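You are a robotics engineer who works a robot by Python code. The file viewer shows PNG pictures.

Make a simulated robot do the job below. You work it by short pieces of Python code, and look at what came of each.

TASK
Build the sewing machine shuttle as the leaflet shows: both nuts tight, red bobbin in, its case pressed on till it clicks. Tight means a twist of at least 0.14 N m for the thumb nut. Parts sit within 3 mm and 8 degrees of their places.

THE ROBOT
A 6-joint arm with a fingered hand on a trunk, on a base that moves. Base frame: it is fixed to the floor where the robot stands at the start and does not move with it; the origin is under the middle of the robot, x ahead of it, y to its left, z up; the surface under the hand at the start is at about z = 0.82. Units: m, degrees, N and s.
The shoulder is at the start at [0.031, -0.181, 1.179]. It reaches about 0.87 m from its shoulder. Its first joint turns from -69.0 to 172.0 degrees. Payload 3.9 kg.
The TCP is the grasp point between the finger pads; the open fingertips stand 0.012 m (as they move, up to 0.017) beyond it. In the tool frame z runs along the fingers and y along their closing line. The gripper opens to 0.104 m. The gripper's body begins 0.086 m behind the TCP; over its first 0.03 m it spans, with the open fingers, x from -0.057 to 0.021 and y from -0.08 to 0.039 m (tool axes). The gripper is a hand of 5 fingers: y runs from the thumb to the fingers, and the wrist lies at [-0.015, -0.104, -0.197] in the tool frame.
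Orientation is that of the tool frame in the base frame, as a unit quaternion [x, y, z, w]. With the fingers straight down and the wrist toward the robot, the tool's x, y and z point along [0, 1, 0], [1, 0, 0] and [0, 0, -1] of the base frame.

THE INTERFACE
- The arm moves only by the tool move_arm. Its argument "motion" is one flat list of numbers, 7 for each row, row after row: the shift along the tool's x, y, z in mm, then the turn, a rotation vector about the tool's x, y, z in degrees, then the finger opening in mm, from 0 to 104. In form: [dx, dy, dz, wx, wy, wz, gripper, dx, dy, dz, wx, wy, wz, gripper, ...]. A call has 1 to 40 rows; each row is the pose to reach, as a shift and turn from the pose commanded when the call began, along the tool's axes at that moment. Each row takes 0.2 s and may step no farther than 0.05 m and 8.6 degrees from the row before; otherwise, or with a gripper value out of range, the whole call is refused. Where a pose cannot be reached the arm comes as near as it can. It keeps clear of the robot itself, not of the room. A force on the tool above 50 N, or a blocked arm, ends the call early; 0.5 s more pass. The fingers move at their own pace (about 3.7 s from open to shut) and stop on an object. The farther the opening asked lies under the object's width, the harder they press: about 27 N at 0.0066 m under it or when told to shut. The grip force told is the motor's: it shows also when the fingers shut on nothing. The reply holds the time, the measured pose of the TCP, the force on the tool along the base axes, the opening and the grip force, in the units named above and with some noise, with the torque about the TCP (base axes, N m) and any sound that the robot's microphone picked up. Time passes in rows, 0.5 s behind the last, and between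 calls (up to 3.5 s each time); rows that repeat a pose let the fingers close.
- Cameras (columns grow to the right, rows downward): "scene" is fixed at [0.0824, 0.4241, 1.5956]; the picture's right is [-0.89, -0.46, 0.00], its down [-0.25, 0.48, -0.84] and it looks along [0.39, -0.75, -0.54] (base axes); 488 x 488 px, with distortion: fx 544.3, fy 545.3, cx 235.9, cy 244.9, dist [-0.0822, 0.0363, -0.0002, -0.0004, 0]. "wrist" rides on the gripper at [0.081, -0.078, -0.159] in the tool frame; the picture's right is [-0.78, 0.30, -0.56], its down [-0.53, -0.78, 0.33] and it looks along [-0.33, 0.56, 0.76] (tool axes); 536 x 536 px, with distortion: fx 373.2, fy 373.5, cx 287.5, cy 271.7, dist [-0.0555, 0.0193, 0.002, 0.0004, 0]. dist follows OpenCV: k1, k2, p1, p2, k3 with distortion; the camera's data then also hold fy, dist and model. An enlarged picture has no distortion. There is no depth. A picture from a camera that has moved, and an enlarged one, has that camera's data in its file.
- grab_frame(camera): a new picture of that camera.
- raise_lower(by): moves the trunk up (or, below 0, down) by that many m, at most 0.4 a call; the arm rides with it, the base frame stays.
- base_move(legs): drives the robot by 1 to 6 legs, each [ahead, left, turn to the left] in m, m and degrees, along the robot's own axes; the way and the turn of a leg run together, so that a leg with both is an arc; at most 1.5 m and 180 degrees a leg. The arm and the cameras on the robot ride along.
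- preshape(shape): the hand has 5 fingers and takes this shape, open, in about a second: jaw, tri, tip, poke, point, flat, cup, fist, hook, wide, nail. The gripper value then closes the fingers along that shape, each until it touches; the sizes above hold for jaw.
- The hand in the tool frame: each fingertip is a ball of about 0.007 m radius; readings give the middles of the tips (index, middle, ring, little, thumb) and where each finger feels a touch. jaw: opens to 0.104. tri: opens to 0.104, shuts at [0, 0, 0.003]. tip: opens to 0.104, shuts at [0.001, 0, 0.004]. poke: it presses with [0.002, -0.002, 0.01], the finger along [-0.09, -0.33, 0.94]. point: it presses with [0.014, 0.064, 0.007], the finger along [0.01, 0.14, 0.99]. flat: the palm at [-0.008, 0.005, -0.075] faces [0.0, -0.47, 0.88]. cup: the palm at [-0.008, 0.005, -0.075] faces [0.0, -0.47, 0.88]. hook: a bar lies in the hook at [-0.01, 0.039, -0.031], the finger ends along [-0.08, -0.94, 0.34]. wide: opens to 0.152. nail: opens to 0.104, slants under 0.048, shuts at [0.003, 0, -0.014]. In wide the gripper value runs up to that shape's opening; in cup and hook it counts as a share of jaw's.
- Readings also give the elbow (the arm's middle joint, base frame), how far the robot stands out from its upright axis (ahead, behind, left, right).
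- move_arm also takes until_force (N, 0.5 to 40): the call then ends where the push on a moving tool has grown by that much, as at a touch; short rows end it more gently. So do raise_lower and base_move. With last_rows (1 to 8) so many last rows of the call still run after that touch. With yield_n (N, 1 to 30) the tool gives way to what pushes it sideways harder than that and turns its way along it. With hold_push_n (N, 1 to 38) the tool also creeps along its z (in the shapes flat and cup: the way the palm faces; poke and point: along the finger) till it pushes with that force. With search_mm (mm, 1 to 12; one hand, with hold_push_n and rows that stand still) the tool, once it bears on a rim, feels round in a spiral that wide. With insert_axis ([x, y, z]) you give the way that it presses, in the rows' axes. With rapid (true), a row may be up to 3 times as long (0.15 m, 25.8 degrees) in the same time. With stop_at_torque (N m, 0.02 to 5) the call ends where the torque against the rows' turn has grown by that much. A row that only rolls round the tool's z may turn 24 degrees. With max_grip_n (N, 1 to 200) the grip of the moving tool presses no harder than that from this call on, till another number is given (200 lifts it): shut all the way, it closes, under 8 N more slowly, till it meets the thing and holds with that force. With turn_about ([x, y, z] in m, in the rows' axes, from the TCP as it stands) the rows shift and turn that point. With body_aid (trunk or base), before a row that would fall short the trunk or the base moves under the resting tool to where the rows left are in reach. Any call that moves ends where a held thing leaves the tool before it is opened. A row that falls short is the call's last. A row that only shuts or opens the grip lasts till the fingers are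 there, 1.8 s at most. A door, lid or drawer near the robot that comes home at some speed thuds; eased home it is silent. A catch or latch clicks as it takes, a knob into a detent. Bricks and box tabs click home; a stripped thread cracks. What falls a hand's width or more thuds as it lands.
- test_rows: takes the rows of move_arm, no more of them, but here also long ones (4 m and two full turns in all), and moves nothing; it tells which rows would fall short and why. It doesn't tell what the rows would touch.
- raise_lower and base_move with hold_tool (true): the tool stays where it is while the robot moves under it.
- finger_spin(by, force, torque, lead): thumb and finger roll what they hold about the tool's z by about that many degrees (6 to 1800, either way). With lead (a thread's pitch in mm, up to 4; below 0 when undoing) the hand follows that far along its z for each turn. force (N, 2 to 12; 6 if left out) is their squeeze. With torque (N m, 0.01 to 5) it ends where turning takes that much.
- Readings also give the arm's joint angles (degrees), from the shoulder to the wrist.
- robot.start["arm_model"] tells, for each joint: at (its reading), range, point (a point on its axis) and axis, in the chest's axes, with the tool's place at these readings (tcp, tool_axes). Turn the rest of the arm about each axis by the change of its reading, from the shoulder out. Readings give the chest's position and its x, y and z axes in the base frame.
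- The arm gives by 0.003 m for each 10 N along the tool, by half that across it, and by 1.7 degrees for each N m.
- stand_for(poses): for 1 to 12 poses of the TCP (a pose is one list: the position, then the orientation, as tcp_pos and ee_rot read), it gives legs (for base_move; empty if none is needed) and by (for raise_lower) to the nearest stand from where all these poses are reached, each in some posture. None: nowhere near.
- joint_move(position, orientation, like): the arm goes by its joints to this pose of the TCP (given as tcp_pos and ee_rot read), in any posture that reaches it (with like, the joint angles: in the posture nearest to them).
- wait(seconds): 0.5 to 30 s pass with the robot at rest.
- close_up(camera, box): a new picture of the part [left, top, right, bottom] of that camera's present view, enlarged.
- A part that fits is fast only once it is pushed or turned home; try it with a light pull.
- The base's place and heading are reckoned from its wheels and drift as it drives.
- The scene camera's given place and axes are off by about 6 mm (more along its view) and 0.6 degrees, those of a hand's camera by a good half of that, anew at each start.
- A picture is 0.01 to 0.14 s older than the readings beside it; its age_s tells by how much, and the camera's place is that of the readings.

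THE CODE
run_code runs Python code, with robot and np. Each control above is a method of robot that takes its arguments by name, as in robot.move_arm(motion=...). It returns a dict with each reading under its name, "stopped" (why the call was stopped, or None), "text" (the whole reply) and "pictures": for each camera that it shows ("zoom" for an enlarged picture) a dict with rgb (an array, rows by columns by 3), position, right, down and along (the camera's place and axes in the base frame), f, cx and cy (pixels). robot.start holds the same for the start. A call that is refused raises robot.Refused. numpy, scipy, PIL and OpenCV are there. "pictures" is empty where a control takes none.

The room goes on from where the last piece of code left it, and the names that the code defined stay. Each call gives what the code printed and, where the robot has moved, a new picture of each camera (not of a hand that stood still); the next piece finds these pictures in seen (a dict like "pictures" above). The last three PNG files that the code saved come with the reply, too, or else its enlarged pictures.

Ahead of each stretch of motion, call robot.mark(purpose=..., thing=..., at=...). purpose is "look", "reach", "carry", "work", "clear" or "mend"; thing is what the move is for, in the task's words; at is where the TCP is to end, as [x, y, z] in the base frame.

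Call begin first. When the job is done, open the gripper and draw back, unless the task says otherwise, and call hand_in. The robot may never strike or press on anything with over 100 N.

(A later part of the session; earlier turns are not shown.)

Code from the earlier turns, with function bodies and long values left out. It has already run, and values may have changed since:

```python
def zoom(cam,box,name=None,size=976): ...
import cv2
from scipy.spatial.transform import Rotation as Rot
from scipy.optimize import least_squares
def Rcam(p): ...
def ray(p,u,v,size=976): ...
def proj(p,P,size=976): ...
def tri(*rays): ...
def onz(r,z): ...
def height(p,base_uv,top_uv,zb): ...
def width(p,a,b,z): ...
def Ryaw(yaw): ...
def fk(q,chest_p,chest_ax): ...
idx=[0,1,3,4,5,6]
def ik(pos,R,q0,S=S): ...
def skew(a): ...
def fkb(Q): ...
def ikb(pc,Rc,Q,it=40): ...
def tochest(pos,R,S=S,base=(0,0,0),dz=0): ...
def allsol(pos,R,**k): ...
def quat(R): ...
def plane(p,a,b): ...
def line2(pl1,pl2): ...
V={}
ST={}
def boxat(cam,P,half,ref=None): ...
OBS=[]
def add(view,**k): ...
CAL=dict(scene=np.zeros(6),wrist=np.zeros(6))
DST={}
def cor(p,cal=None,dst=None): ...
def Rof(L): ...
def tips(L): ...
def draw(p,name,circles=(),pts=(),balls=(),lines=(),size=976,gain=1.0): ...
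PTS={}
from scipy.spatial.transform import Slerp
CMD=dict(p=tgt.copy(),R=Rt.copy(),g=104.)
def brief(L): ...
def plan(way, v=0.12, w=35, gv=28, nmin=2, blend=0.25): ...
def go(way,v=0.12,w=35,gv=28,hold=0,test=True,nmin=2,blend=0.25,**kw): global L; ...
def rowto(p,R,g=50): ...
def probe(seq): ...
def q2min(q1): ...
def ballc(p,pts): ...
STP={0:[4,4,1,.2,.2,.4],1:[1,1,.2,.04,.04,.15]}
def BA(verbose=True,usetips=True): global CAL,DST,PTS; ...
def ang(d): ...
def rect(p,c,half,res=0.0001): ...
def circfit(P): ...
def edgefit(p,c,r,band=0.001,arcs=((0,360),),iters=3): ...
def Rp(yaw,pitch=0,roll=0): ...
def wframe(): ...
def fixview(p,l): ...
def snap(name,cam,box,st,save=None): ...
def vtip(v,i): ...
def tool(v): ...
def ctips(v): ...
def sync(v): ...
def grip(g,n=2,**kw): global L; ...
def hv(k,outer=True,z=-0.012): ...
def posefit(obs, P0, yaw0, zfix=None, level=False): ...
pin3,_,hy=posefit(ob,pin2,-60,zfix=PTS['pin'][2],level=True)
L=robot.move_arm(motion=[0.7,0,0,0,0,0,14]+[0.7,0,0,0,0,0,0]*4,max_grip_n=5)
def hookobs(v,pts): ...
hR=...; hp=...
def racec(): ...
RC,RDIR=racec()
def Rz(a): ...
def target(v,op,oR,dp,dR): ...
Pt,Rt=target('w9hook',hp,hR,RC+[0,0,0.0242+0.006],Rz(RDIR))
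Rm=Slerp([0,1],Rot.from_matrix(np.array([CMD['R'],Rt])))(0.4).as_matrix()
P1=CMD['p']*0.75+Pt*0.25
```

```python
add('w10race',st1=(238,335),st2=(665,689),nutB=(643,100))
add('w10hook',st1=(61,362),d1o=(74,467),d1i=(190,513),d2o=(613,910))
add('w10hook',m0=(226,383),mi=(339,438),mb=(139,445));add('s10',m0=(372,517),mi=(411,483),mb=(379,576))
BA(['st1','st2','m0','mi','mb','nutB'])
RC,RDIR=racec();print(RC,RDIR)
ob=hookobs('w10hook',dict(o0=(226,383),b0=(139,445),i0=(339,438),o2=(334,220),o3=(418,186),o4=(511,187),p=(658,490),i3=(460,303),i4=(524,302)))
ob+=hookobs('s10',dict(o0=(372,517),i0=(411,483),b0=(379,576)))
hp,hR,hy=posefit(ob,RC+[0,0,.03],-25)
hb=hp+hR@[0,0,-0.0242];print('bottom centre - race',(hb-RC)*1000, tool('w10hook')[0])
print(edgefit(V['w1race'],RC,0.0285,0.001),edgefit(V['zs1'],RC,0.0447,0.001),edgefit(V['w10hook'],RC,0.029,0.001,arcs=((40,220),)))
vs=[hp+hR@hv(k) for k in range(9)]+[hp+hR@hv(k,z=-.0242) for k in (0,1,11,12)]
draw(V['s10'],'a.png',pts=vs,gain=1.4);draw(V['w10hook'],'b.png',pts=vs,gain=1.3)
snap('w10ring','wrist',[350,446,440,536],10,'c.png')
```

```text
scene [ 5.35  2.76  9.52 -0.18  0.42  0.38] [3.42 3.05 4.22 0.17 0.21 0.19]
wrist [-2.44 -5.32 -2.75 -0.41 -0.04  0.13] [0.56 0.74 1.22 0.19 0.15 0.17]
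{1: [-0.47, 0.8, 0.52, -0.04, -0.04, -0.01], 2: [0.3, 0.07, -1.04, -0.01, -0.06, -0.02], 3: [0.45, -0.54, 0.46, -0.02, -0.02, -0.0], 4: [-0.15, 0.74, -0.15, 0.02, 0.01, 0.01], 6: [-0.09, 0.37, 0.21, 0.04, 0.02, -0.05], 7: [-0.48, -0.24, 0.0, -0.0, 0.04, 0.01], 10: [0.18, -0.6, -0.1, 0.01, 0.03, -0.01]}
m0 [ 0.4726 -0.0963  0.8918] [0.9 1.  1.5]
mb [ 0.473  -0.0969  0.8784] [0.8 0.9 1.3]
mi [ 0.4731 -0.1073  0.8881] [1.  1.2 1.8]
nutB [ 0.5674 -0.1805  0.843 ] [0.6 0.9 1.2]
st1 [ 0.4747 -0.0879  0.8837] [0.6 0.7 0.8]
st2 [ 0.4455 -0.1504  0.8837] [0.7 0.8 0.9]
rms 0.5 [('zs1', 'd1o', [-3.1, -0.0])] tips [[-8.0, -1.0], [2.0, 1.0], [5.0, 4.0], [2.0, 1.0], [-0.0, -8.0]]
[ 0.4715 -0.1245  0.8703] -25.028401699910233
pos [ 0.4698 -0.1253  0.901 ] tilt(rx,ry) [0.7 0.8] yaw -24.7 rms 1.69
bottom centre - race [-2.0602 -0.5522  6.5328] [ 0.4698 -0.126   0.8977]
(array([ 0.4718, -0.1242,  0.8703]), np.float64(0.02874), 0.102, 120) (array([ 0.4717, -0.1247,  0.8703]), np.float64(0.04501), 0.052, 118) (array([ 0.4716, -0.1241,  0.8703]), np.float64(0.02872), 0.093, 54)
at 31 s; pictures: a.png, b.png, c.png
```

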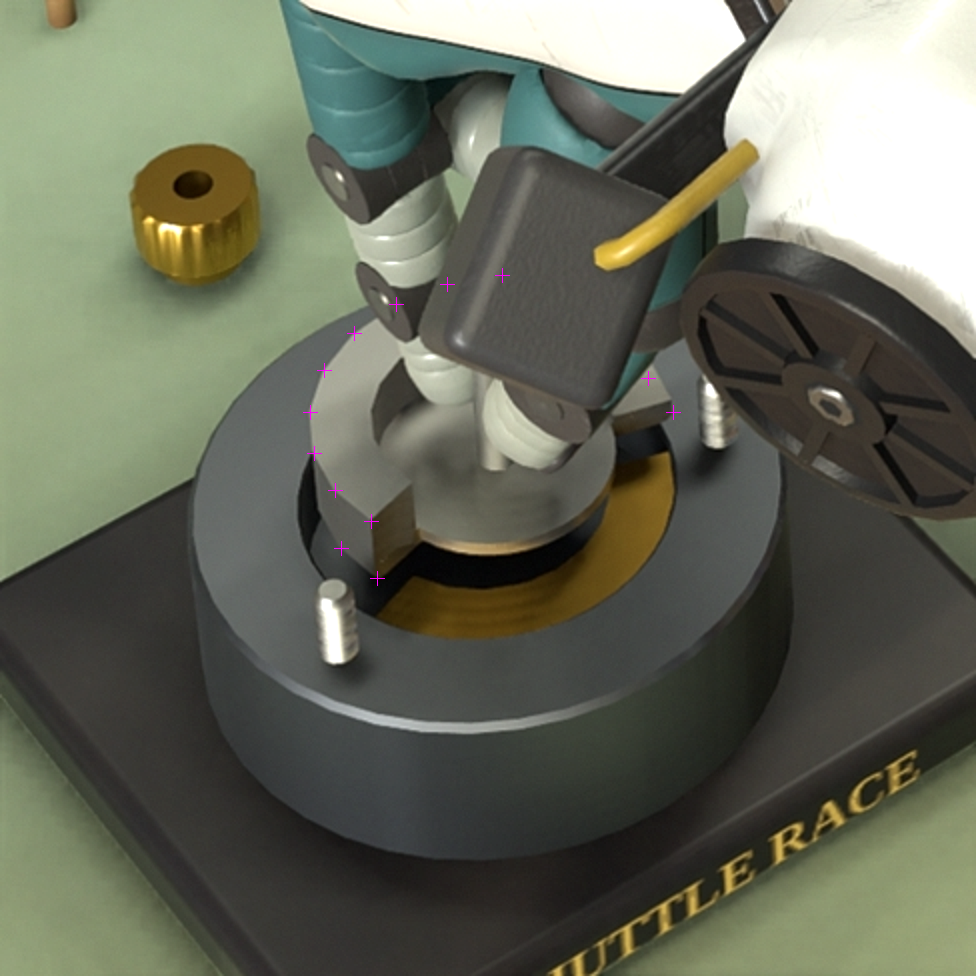

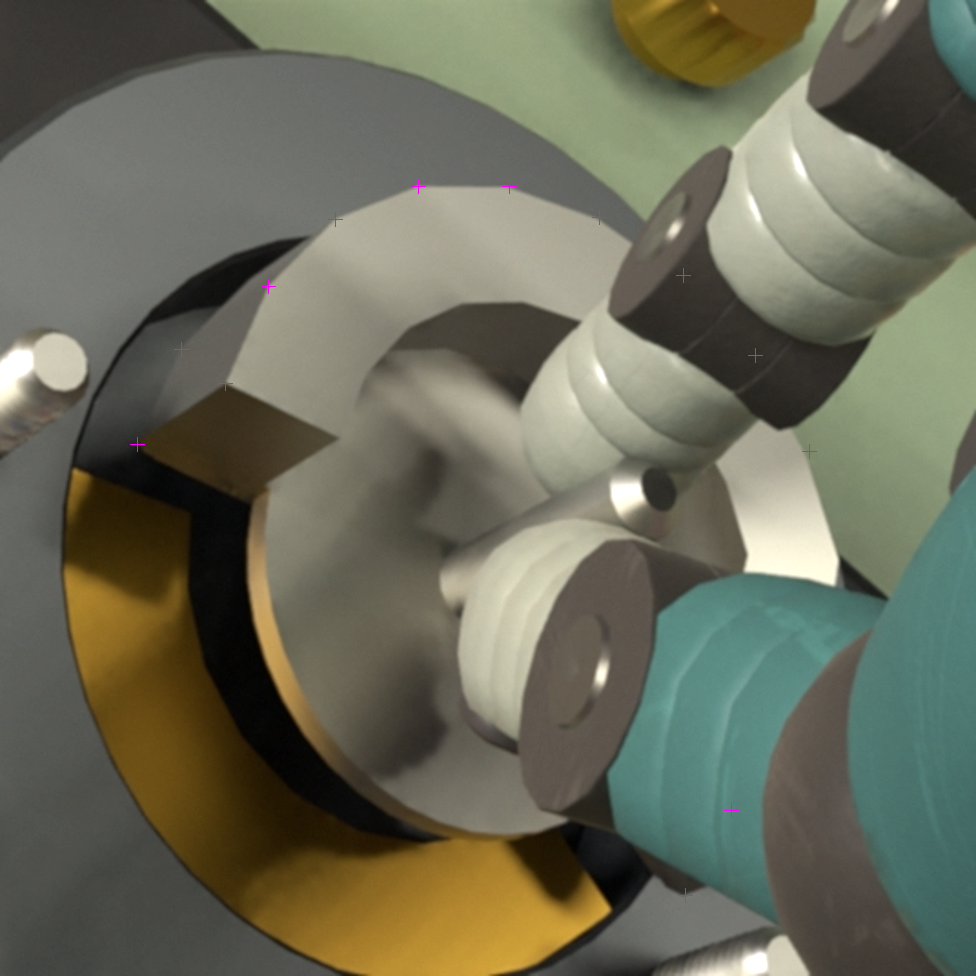

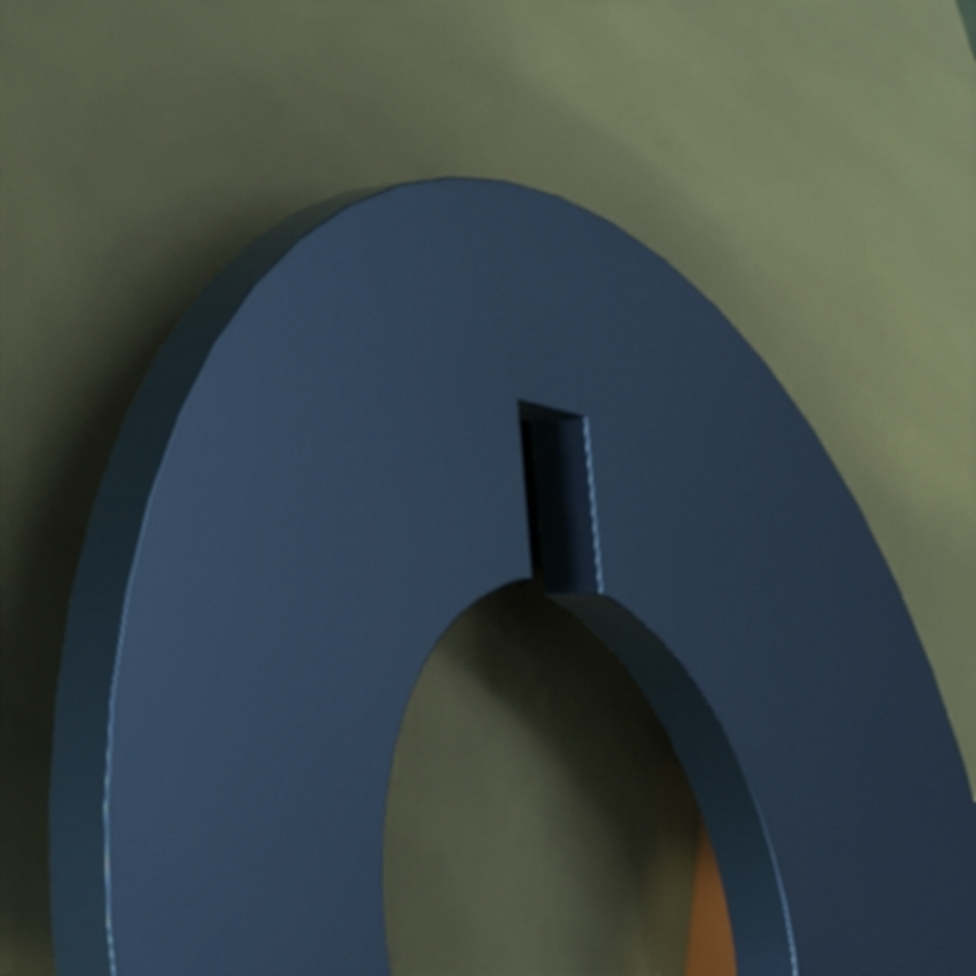

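```python
RC=np.array([0.4717,-0.1243,0.8703])
sync('w10hook')
d=RC-hb;d[2]=-0.005
go([(CMD['p']+d,None,None,0.015)])
snap('w11hook','wrist',[205,278,335,408],11,'a.png');snap('s11','scene',[135,345,220,430],11,'b.png')
def track(va,uv,vb,guess=None,h=14,s=14):
    # template match in native pixels; uv in 976 scale
    A=V[va]['rgb'].astype('f4');B=V[vb]['rgb'].astype('f4');k=A.shape[0]/976
    a=(np.array(uv,float)+.5)*k-.5;b=(np.array(uv if guess is None else guess,float)+.5)*k-.5
    T=cv2.getRectSubPix(A,(2*h+1,2*h+1),tuple(map(float,a)));W=cv2.getRectSubPix(B,(2*(h+s)+1,)*2,tuple(map(float,b)))
    M=cv2.matchTemplate(W,T,cv2.TM_CCOEFF_NORMED);j,i=np.unravel_index(M[1:-1,1:-1].argmax(),M[1:-1,1:-1].shape);i+=1;j+=1
    dx=(M[j,i-1]-M[j,i+1])/(2*(M[j,i-1]-2*M[j,i]+M[j,i+1]));dy=(M[j-1,i]-M[j+1,i])/(2*(M[j-1,i]-2*M[j,i]+M[j+1,i]))
    return (b+[i+dx-s,j+dy-s]+.5)/k-.5,round(float(M[j,i]),2)
for n,uv in dict(st1=(61,362),d1o=(74,467),d2o=(613,910)).items(): print(n,track('w10hook',uv,'w11hook',proj(cor(V['w11hook']),PTS[n])[0]))
print(track('s10',(372,517),'s11',proj(cor(V['s11']),hp+hR@hv(0)+d)[0],h=8))
```

```text
tcp [0.472, -0.1281, 0.8934] yaw -13.7 tilt [ 8.5 -2. ] | cmd [ 0.4721 -0.1253  0.8927] | tips [0.0, 0.0071, 0.0047] [0.0003, -0.0089, 0.0025]
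    t: 32.7 | wrist_force: [-0.1, -0.4, -1.2] | torque: [0.01, 0.03, 0.02] | grip_width: 0.0002 | gripper_force: 5.1 | touch: [[0.0011, 0.0016, 0.0035], -, -, -, [0.0006, -0.0044, 0.004]] | joint angles: [-4.5, 4.6, 0.0, 115.6, -7.4, -66.8, 16.3] | joints allow a turn about the tool's z of: [0.0, -120.0]
st1 (array([ 91.5269, 361.0001]), 0.99)
d1o (array([103.235 , 468.0761]), 0.93)
d2o (array([652.9206, 920.7136]), 0.97)
(array([364.0461, 536.001 ]), 0.99)
at 33 s; pictures: scene, wrist, a.png, b.png
```

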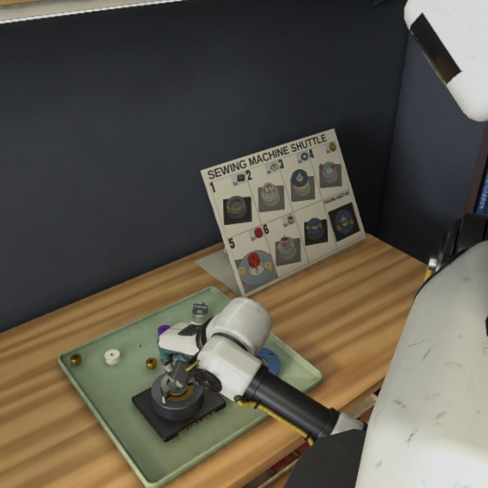

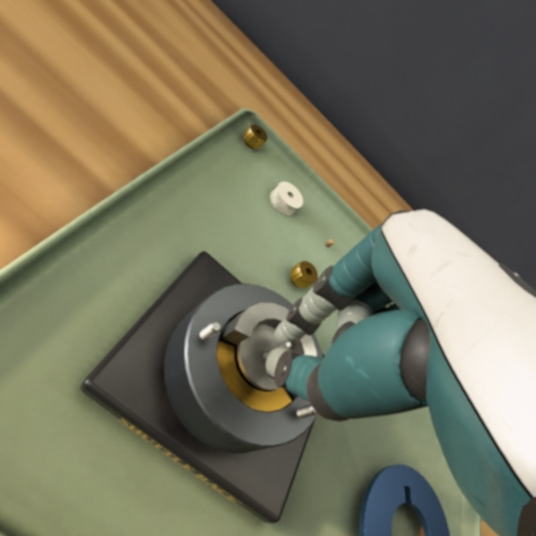

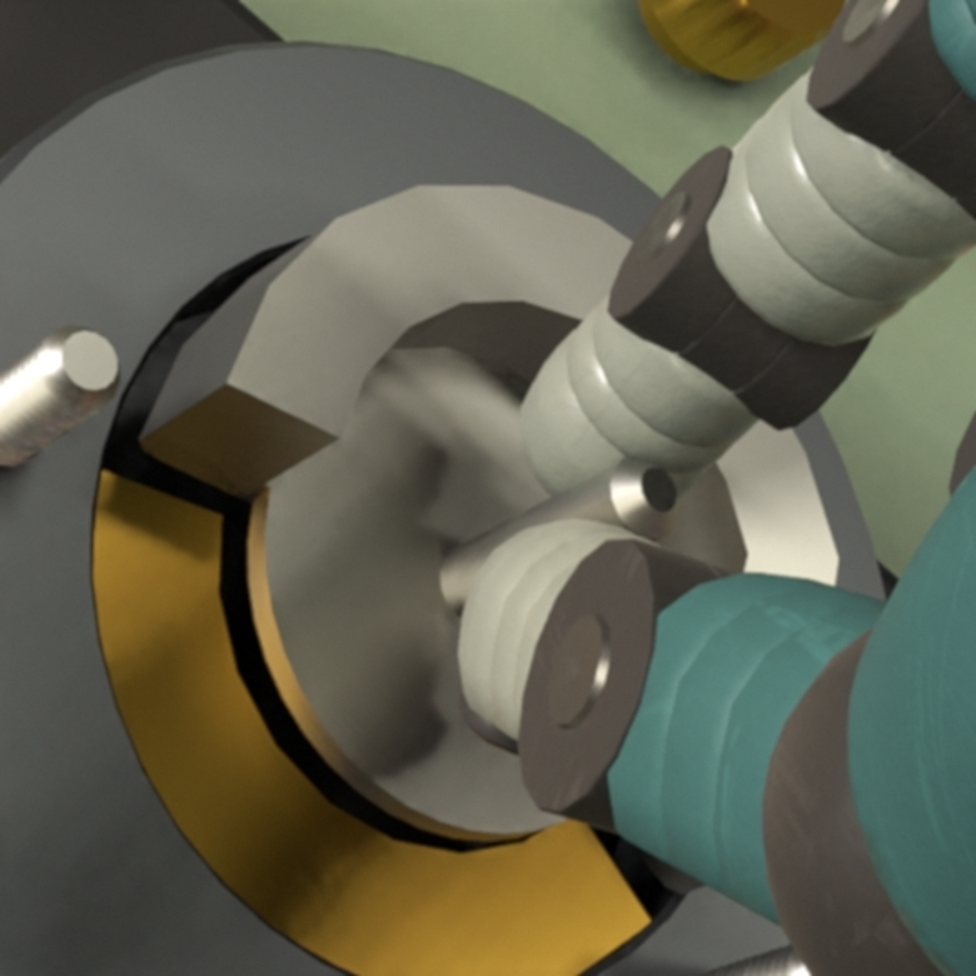

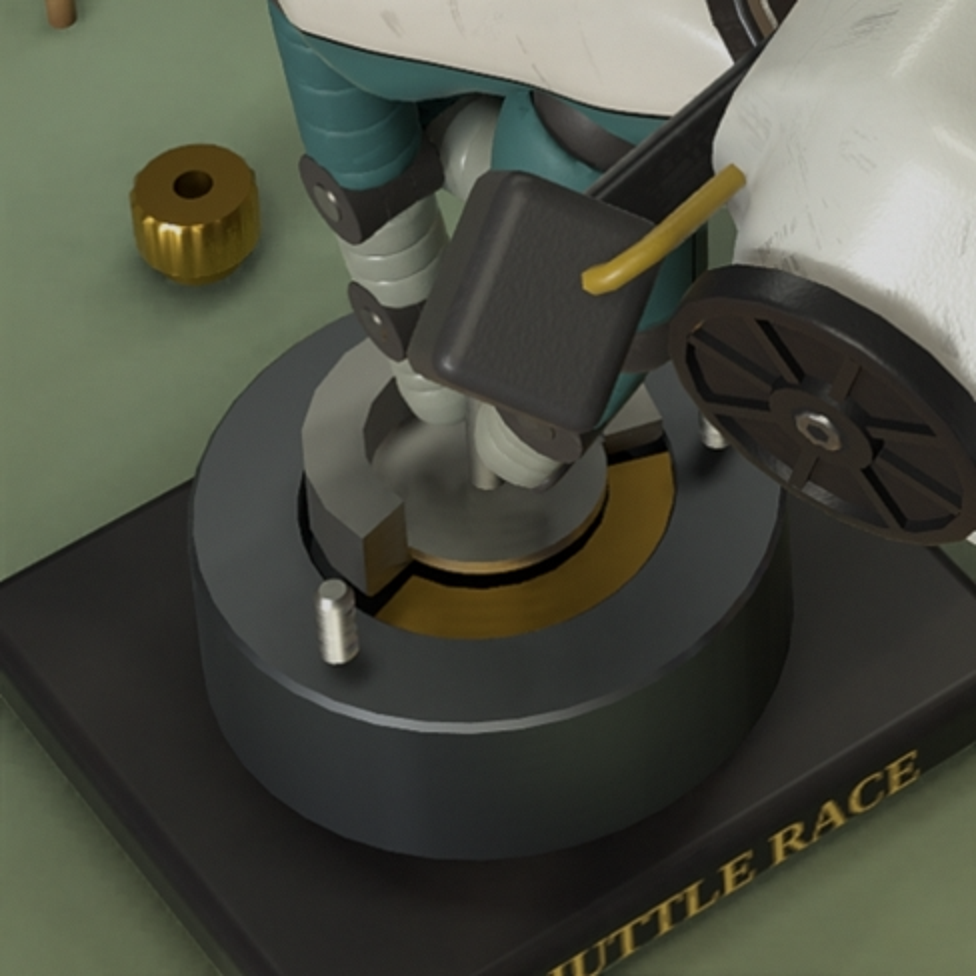

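```python
for s in range(2,90): STP[s]=[.9,.9,.9,.1,.1,.1]
add('w11hook',st1=(91.5,361),d1o=(103.2,468.1),d2o=(652.9,920.7),d1i=(224,516),n0=(227,383),nb=(139,445));add('s11',n0=(364,536),nb=(371,595))
BA(['st1','st2','m0','n0','mb','nb'])
RC,RDIR=racec();RC=RC+[0.0002,0.0002,0];print(RC)
ob=hookobs('w11hook',dict(o0=(227,383),b0=(139,445),i0=(339,438),o2=(334,220),o3=(418,185),o4=(511,186),p=(658,490),i3=(460,303),i4=(524,302)))
ob+=hookobs('s11',dict(o0=(364,536),i0=(403,502),b0=(371,595)))
hp,hR,hy=posefit(ob,RC+[0,0,.03],-25)
hb=hp+hR@[0,0,-0.0242];print('bottom centre - race',(hb-RC)*1000, tool('w11hook')[0])
```

```text
scene [ 6.56  3.06 10.48 -0.15  0.33  0.31] [3.42 2.96 4.29 0.16 0.21 0.19]
wrist [-2.4  -5.1  -2.65 -0.35 -0.06  0.06] [0.55 0.74 1.25 0.19 0.15 0.17]
{1: [-0.44, 0.62, 0.57, -0.06, -0.03, 0.0], 2: [0.41, 0.0, -0.99, -0.02, -0.04, -0.01], 3: [0.51, -0.66, 0.58, -0.02, -0.01, -0.0], 4: [-0.15, 0.69, -0.08, 0.0, 0.01, 0.01], 6: [-0.12, 0.32, 0.3, 0.03, 0.02, -0.04], 7: [-0.58, -0.33, 0.09, -0.0, 0.03, 0.02], 10: [0.24, -0.93, -0.03, 0.0, 0.03, 0.01], 11: [0.05, 0.59, -0.8, 0.07, 0.02, -0.01]}
m0 [ 0.4726 -0.0966  0.8919] [0.9 1.  1.5]
mb [ 0.473  -0.0973  0.8785] [0.8 0.9 1.3]
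n0 [ 0.4745 -0.0967  0.8868] [0.9 1.  1.5]
nb [ 0.4749 -0.0972  0.8735] [0.8 0.9 1.3]
st1 [ 0.4747 -0.0882  0.8838] [0.6 0.7 0.8]
st2 [ 0.4457 -0.1508  0.8838] [0.7 0.8 0.9]
rms 0.5 [('zs1', 'd1o', [-3.4, 0.0])] tips [[-7.0, -1.0], [2.0, 1.0], [3.0, 4.0], [2.0, 1.0], [-1.0, -8.0]]
[ 0.4718 -0.1246  0.8704]
pos [ 0.4718 -0.1258  0.8959] tilt(rx,ry) [0.8 0.7] yaw -24.5 rms 1.76
bottom centre - race [-0.3034 -0.801   1.3314] [ 0.4718 -0.1264  0.8927]
at 33 s; pictures: none, as the robot has not moved
```

```python
sync('w11hook');P0=CMD['p'].copy()
go([(P0+[0.0005,0.0009,-0.0003],None,None,0.004),(P0+[0.0005,0.0009,-0.0145],None,None,0.012)],until_force=2.5,hold=2)
snap('w12hook','wrist',[205,278,335,408],12,'a.png');snap('s12','scene',[135,345,220,430],12,'b.png')
```

```text
STOPPED: stopped in row 6: the force on the tool changed by as much as was asked; the commanded pose now lies on the row's line, as far along as the tool got
tcp [0.4741, -0.1249, 0.8925] yaw -13.7 tilt [ 8.5 -2. ] | cmd [ 0.4741 -0.1249  0.8925] | tips [0.0009, 0.0051, 0.0046] [0.0002, -0.0102, 0.0022]
    t: 34.3 | wrist_force: [-1.5, 0.2, -0.8] | torque: [-0.02, -0.01, 0.0] | grip_width: 0.0002 | gripper_force: 4.6 | touch: [[0.0013, 0.002, 0.0043], -, -, -, [0.0002, -0.004, 0.0038]] | joint angles: [-4.3, 4.1, 0.0, 115.2, -7.8, -66.5, 16.1] | joints allow a turn about the tool's z of: [0.0, -120.0] | stopped in row 6: the force on the tool changed by as much as was asked; the commanded pose now lies on the row's line, as far along as the tool got
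at 34 s; pictures: scene, wrist, a.png, b.png
```

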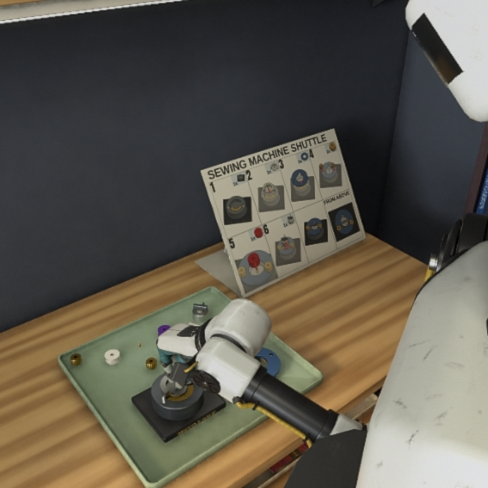

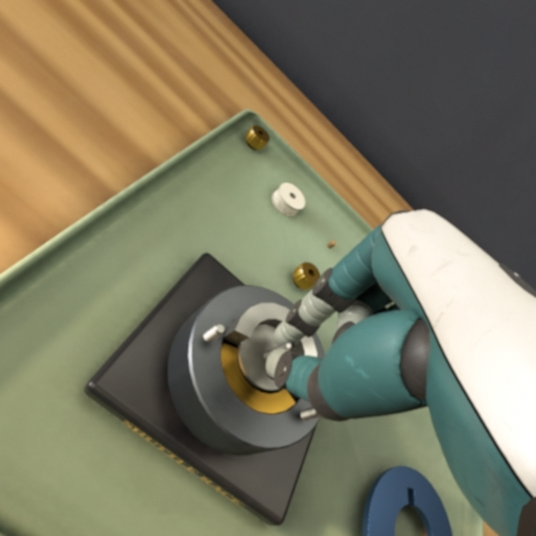

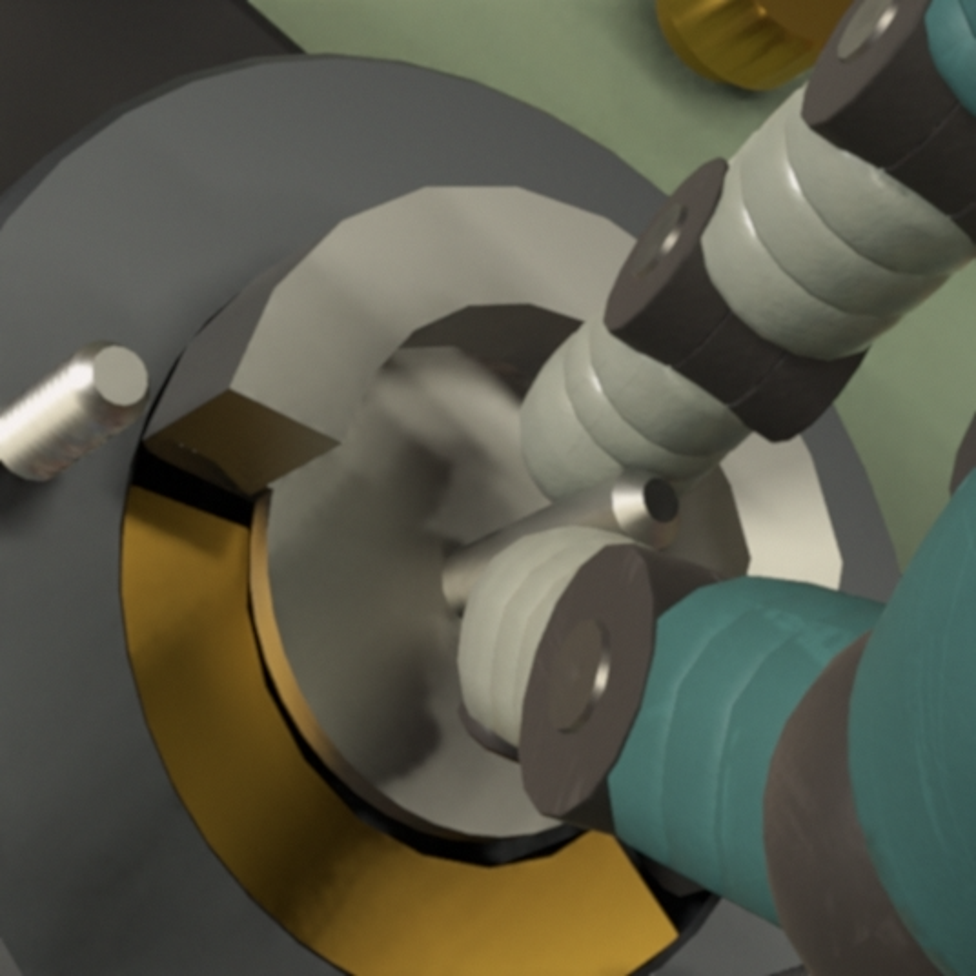

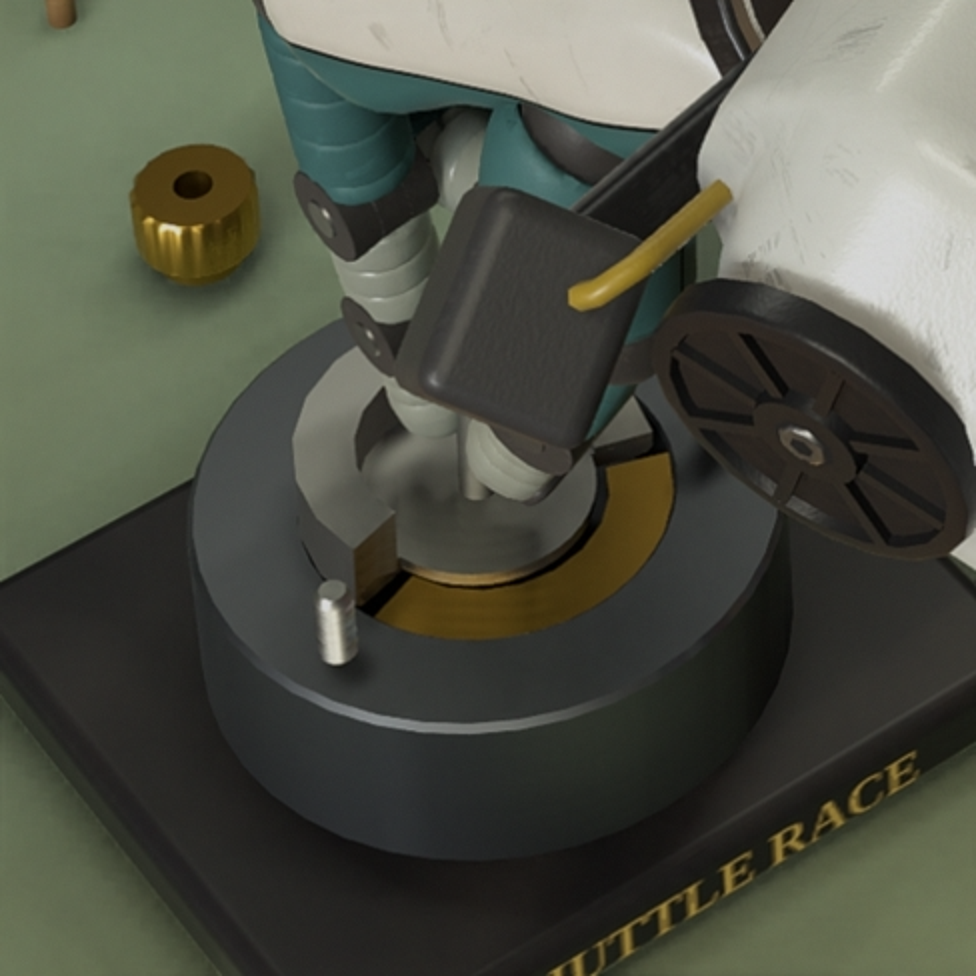

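```python
def locate(st,verbose=True):
    # solve only this station's pose from known landmarks
    obs=[o for o in OBS if V[o[0]]['cam']=='wrist' and V[o[0]]['st']==st and o[1] in PTS]
    def f(x):
        cv={v:cor(V[v],CAL,{st:x}) for v in {o[0] for o in obs}}
        return np.concatenate([(proj(cv[o[0]],PTS[o[1]])[0]-o[2])/1.2 for o in obs]+[x/[1.2,1.2,1.2,.08,.08,.08]])
    s=least_squares(f,np.zeros(6),loss='soft_l1',f_scale=2);DST[st]=s.x
    if verbose: print('station',st,s.x.round(2),'res',(s.fun[:-6]*1.2).round(1))
def autotrack(va,vb,names,h=14,s=20):
    for n in names:
        uv=[o[2] for o in OBS if o[0]==va and o[1]==n][0]
        u,sc_=track(va,uv,vb,proj(cor(V[vb]),PTS[n])[0],h=h,s=s)
        if sc_>0.8: OBS.append((vb,n,u))
        else: print('lost',n,sc_)
    locate(V[vb]['st'])
autotrack('w11hook','w12hook',['st1','d1o','d2o'])
ob=hookobs('w12hook',dict(o0=(230,388),b0=(143,442),i0=(342,442),o2=(341,222),o3=(425,186),o4=(518,187),p=(661,499),i3=(465,305),i4=(529,304)))
ob+=hookobs('s12',dict(o0=(355,547),i0=(395,513),b0=(360,606)))
hp,hR,hy=posefit(ob,RC+[0,0,.03],-25)
hb=hp+hR@[0,0,-0.0242];print('bottom centre - race',(hb-RC)*1000, tool('w12hook')[0])
for s in (10,11,12):
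    l=ST[s];print(l['chest position'],l['joint angles'],fk(l['joint angles'],np.array(l['chest position']),l['chest axes'])[0],l['robot x, y, heading'])
```

```text
station 12 [-0.77  0.26 -0.6   0.02  0.01 -0.01] res [ 0.2  0.2 -0.2 -0.3 -0.1  0.1]
pos [ 0.4724 -0.1245  0.8943] tilt(rx,ry) [ 1.1 -1.1] yaw -24.4 rms 1.62
bottom centre - race [ 1.0479  0.5218 -0.2816] [ 0.4728 -0.1246  0.8916]
[0.0058, 0.1496, 1.3127] [-4.6, 4.7, 0.0, 116.8, -7.3, -67.7, 16.2] [ 0.4708 -0.1223  0.9005] [0.0321, 0.15, 0.0]
[0.0058, 0.1496, 1.3127] [-4.5, 4.6, 0.0, 115.6, -7.4, -66.8, 16.3] [ 0.4724 -0.1224  0.8945] [0.032, 0.15, 0.0]
[0.0053, 0.1496, 1.3127] [-4.3, 4.1, 0.0, 115.2, -7.8, -66.5, 16.1] [ 0.4735 -0.1207  0.8936] [0.032, 0.15, 0.0]
at 34 s; pictures: none, as the robot has not moved
```

```python
sync('w12hook');P0=CMD['p'].copy()
go([(P0+[-0.0013,-0.0005,0.0],None,None,0.003),(P0+[-0.0013,-0.0005,-0.003],None,None,0.005),(P0+[-0.0013,-0.0005,-0.0135],None,None,0.012)],until_force=3.5,hold=2)
snap('w13hook','wrist',[205,278,335,408],13,'a.png');snap('s13','scene',[135,345,220,430],13,'b.png')
autotrack('w11hook','w13hook',['st1','d1o','d2o']);print(tool('w13hook')[0])
```

```text
tcp [0.4706, -0.1251, 0.8777] yaw -13.7 tilt [ 8.5 -2. ] | cmd [ 0.4715 -0.1251  0.8781] | tips [0.0018, 0.0074, 0.0048] [-0.0002, -0.009, 0.0032]
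    t: 37.2 | wrist_force: [-0.6, 0.2, 1.1] | mean force: [-0.68, -0.61, 2.27] | torque: [0.01, 0.0, -0.01] | grip_width: 0.0002 | gripper_force: 5.3 | touch: [[0.0021, 0.0017, 0.0038], -, -, -, [-0.0001, -0.0029, 0.0038]] | joint angles: [-5.3, 4.0, 0.0, 113.6, -8.1, -63.8, 16.5] | joints allow a turn about the tool's z of: [0.0, -120.0]
lost d1o 0.42
lost d2o 0.28
station 13 [ 0.56  0.15  0.24  0.   -0.01  0.  ] res [ 0. -0.]
[ 0.4711 -0.125   0.8781]
at 37 s; pictures: scene, wrist, a.png, b.png
```

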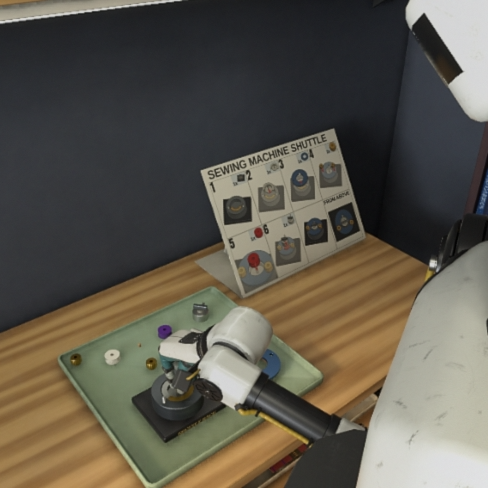

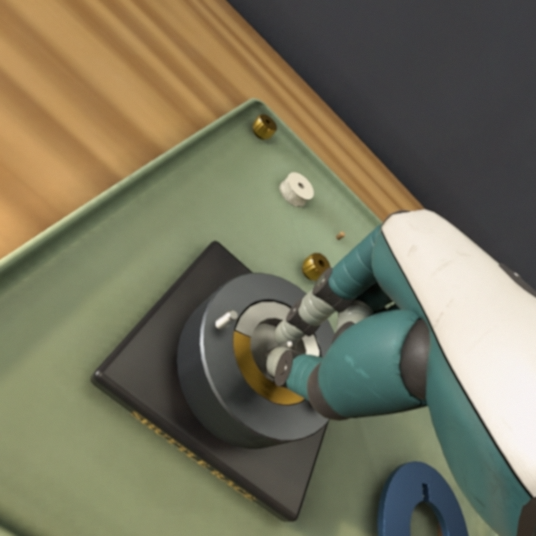

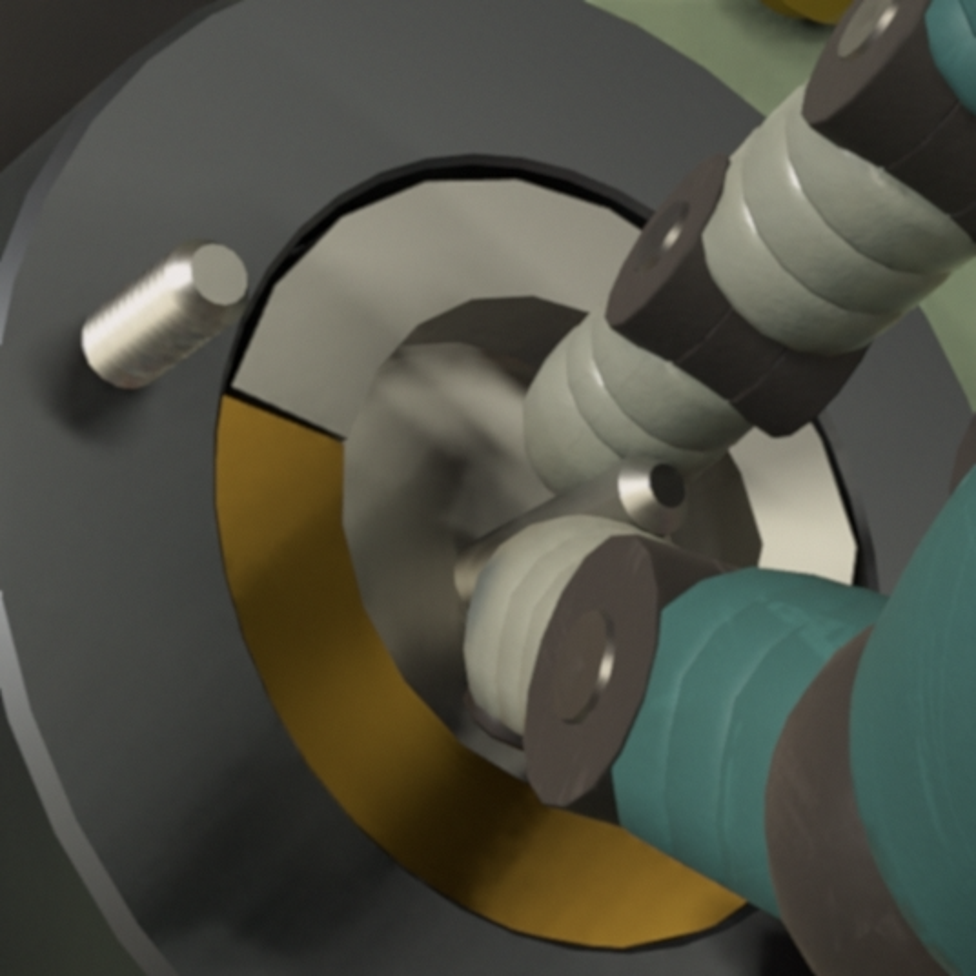

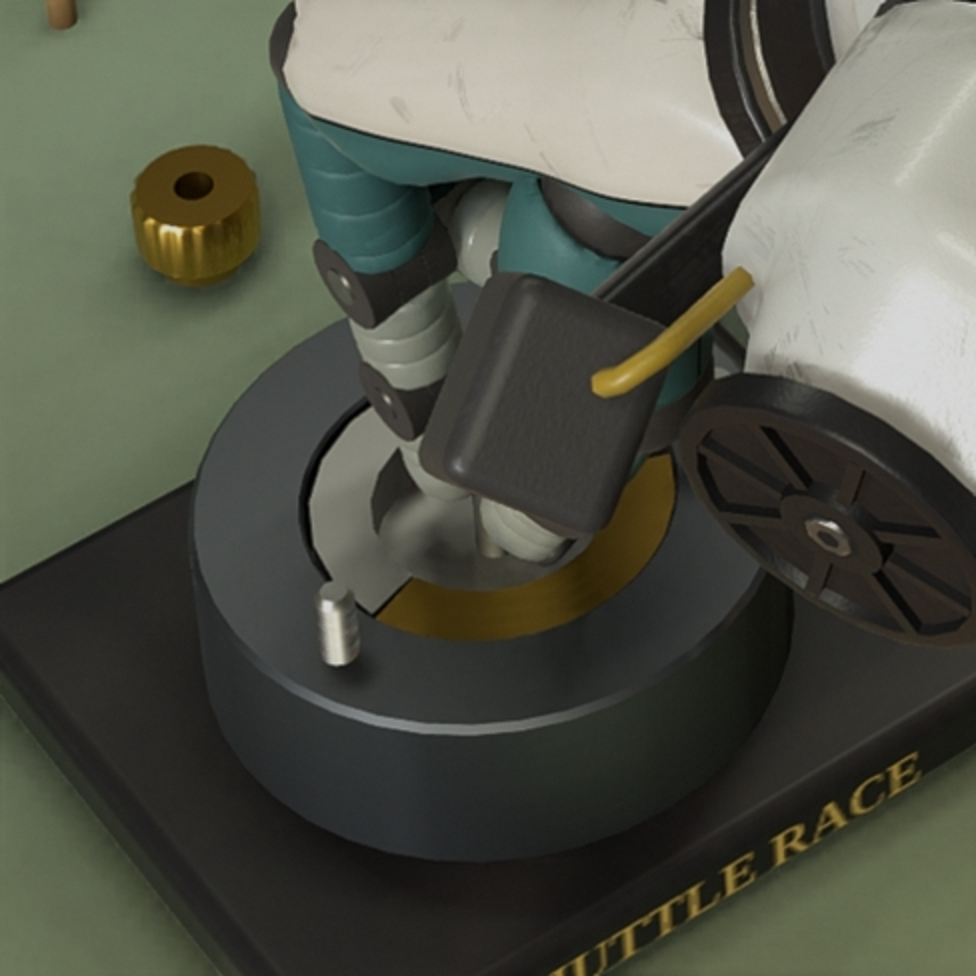

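```python
add('zs4',nlo=(304,400),nro=(329,374),nli=(362,425),nri=(387,400))
add('w10ring',nlo=(518,399),nro=(586,415),nli=(532,578),nri=(602,592))
BA(['nlo','nro','nli','nri','st1','st2'])
zr=np.mean([PTS[k][2] for k in ('nlo','nro','nli','nri')])
c0=onz(ray(cor(V['zs4']),484,463),zr)
print(edgefit(V['zs4'],c0,0.045,0.0015),edgefit(V['zs4'],c0,0.0204,0.0012))
h1=onz(ray(cor(V['zs4']),442,629),zr);h2=onz(ray(cor(V['zs4']),659,358),zr);print(h1,h2,np.linalg.norm(h1-h2),ang(h1-h2)-90)
print(edgefit(V['w10ring'],c0,0.045,0.002,arcs=((-60,90),)))
def pathinfo(way,**k):
    rows,end=plan(way,**k);Q=np.array(L['joint angles'])[idx][None]
    for r in rows:
        p=CMD['p']+CMD['R']@r[:3]/1000;R=CMD['R']@Rot.from_rotvec(np.radians(r[3:6])).as_matrix()
        pc,Rc,C,cp=tochest(p+[0.001,0.004,0.002],R,S=L);Q,e,sv,P=ikb(pc,Rc,Q,60)
        print(p.round(3),Q[0].round(0),'m%.0f'%(Q[0,1]-q2min(Q[0,0])),'s%.0f'%(sv[0]*1000),'' if e[0]<.5 else 'FAIL')
sync('w13hook')
pathinfo([(CMD['p']+[0,0,.025],None,12),(c0*[.5,.5,0]+CMD['p']*[.5,.5,0]+[0,0,.90],-7,50),(c0+[0,0,0.03],0,104)])
```

```text
scene [ 6.28  4.21 10.28 -0.07  0.33  0.25] [3.28 2.53 4.18 0.13 0.2  0.17]
wrist [-2.41 -5.05 -2.74 -0.34 -0.06  0.06] [0.54 0.73 1.25 0.18 0.14 0.16]
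{1: [-0.4, 0.59, 0.58, -0.07, -0.03, 0.0], 2: [0.42, -0.03, -0.94, -0.02, -0.03, -0.01], 3: [0.51, -0.7, 0.61, -0.02, -0.01, 0.0], 4: [-0.14, 0.66, -0.05, -0.0, 0.01, 0.02], 6: [-0.11, 0.29, 0.33, 0.03, 0.03, -0.04], 7: [-0.58, -0.36, 0.12, -0.01, 0.03, 0.02], 10: [0.26, -1.03, 0.03, 0.01, 0.02, 0.0], 11: [0.08, 0.53, -0.77, 0.06, 0.02, -0.01], 12: [-0.68, 0.18, -0.52, 0.02, 0.03, -0.01], 13: [0.55, 0.08, 0.27, -0.0, -0.02, 0.01]}
nli [ 0.4072 -0.2679  0.8416] [0.9 1.4 1.4]
nlo [ 0.4179 -0.2688  0.8417] [0.9 1.5 1.4]
nri [ 0.4066 -0.2757  0.8411] [1.  1.5 1.4]
nro [ 0.4174 -0.2766  0.8412] [0.9 1.5 1.4]
st1 [ 0.4747 -0.0883  0.8838] [0.5 0.7 0.8]
st2 [ 0.4457 -0.1508  0.8839] [0.6 0.7 0.9]
rms 0.51 [('zs1', 'd1o', [-3.5, -0.1])] tips [[-7.0, -1.0], [2.0, 1.0], [4.0, 4.0], [2.0, 1.0], [-1.0, -8.0]]
(array([ 0.3869, -0.2702,  0.8414]), np.float64(0.04516), 0.075, 120) (array([ 0.387 , -0.2701,  0.8414]), np.float64(0.0205), 0.117, 119)
[ 0.3773 -0.2349  0.8414] [ 0.3716 -0.3036  0.8414] 0.06893557503856829 -4.752390356662744
(array([ 0.3865, -0.2699,  0.8414]), np.float64(0.04536), 0.078, 50)
[ 0.471 -0.125  0.881] [ -5.   4. 114.  -8. -64.  16.] m2 s88 
[ 0.471 -0.125  0.891] [ -5.   4. 115.  -8. -66.  16.] m2 s87 
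[ 0.47  -0.127  0.9  ] [ -4.   5. 117.  -7. -68.  16.] m3 s85 
[ 0.466 -0.134  0.903] [ -5.   7. 118.  -4. -70.  16.] m5 s83 
[ 0.46  -0.144  0.902] [ -5.  11. 119.  -1. -71.  17.] m9 s80 
[ 0.454 -0.155  0.902] [ -6.  15. 119.   3. -72.  18.] m13 s77 
[ 0.448 -0.165  0.901] [ -7.  19. 120.   6. -72.  20.] m17 s74 
[ 0.442 -0.175  0.901] [ -8.  23. 120.  10. -72.  21.] m21 s70 
[ 0.436 -0.186  0.901] [-10.  27. 120.  14. -71.  23.] m25 s67 
[ 0.43  -0.196  0.9  ] [-11.  32. 120.  17. -70.  24.] m30 s64 
[ 0.425 -0.204  0.897] [-13.  35. 120.  20. -68.  25.] m33 s62 
[ 0.421 -0.211  0.895] [-15.  38. 120.  21. -65.  26.] m36 s60 
[ 0.417 -0.218  0.892] [-17.  41. 120.  23. -62.  27.] m39 s59 
[ 0.412 -0.225  0.889] [-19.  44. 119.  24. -59.  28.] m42 s57 
[ 0.408 -0.233  0.886] [-21.  47. 119.  26. -56.  29.] m45 s54 
[ 0.404 -0.24   0.883] [-23.  50. 118.  27. -53.  31.] m48 s52 
[ 0.4   -0.247  0.88 ] [-25.  52. 117.  28. -50.  32.] m50 s49 
[ 0.396 -0.254  0.877] [-27.  55. 117.  28. -46.  33.] m53 s46 
[ 0.391 -0.262  0.875] [-29.  58. 116.  29. -43.  34.] m56 s42 
[ 0.388 -0.268  0.872] [-31.  60. 115.  29. -40.  35.] m58 s38 
[ 0.387 -0.27   0.871] [-32.  61. 115.  29. -39.  36.] m59 s37
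at 37 s; pictures: none, as the robot has not moved
```

```python
RINGC=np.array([0.3868,-0.2701,0.8414])
robot.mark(purpose='clear',thing='shuttle hook',at=(CMD['p']+[0,0,.025]).tolist())
go([(None,None,12),(CMD['p']+[0,0,.001],None,12,0.002),(CMD['p']+[0,0,.025],None,12,0.05)])
if 'touch' not in L:
    robot.mark(purpose='reach',thing='blue ring',at=(RINGC+[0,0,0.001]).tolist())
    if go([(RINGC*[.5,.5,0]+CMD['p']*[.5,.5,0]+[0,0,.906],Rp(-7,-4),55),(RINGC+[0,0,0.032],0,104)]):
        L=robot.preshape(shape='tri');print(L['text'])
        snap('w14ring','wrist',[150,230,410,490],14,'a.png')
        snap('s14race','scene',[135,345,220,430],14,'b.png')
```

```text
tcp [0.4712, -0.1256, 0.9024] yaw -13.7 tilt [ 8.5 -2. ] | cmd [ 0.4711 -0.125   0.9032] | tips [0.0002, 0.0129, 0.0037] [0.0005, -0.0144, 0.0025]
    t: 40.5 | wrist_force: [-0.1, -0.5, -0.3] | torque: [-0.01, -0.01, -0.01] | grip_width: 0.0143 | gripper_force: 0.1 | joint angles: [-4.1, 4.4, 0.0, 117.2, -7.5, -68.6, 15.9] | joints allow a turn about the tool's z of: [0.0, -120.0]
tcp [0.3858, -0.271, 0.873] yaw 0.2 tilt [-0.1 -0.1] | cmd [ 0.3868 -0.2701  0.8734] | tips [-0.0006, 0.054, 0.0037] [0.0003, -0.0594, 0.0022]
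    t: 45.2 | wrist_force: [-0.3, 0.5, -0.2] | torque: [-0.01, 0.06, -0.03] | grip_width: 0.0999 | gripper_force: 0.3 | joint angles: [-32.6, 62.1, 0.0, 115.1, 28.9, -38.7, 36.9] | joints allow a turn about the tool's z of: [110.0, -20.0]
t: 46.1
tcp_pos: [0.3856, -0.2712, 0.8729]
ee_rot: [0.706, 0.709, -0.002, 0.0]
wrist_force: [0.4, -0.8, 0.2]
torque: [0.01, 0.02, -0.07]
grip_width: 0.1001
gripper_force: 0.0
shape: tri
fingertips: [[0.008, 0.0532, 0.0045], [-0.0097, 0.0529, 0.0043], [-0.0252, -0.0074, -0.0548], [-0.0371, -0.0075, -0.063], [0.0003, -0.0594, 0.0022]]
joint angles: [-32.6, 62.1, 0.0, 115.1, 28.9, -38.7, 37.0]
elbow: [-0.0154, -0.3256, 1.17]
trunk travel left (down, up): [-0.415, 0.042]
robot x, y, heading: [0.032, 0.15, 0.0]
stands out: [0.427, 0.317, 0.297, 0.555]
chest position: [0.0045, 0.1471, 1.3117]
chest axes: [[1.0, 0.0023, -0.0051], [-0.0023, 1.0, 0.0038], [0.0051, -0.0038, 1.0]]
at 46 s; pictures: scene, wrist, a.png, b.png
```

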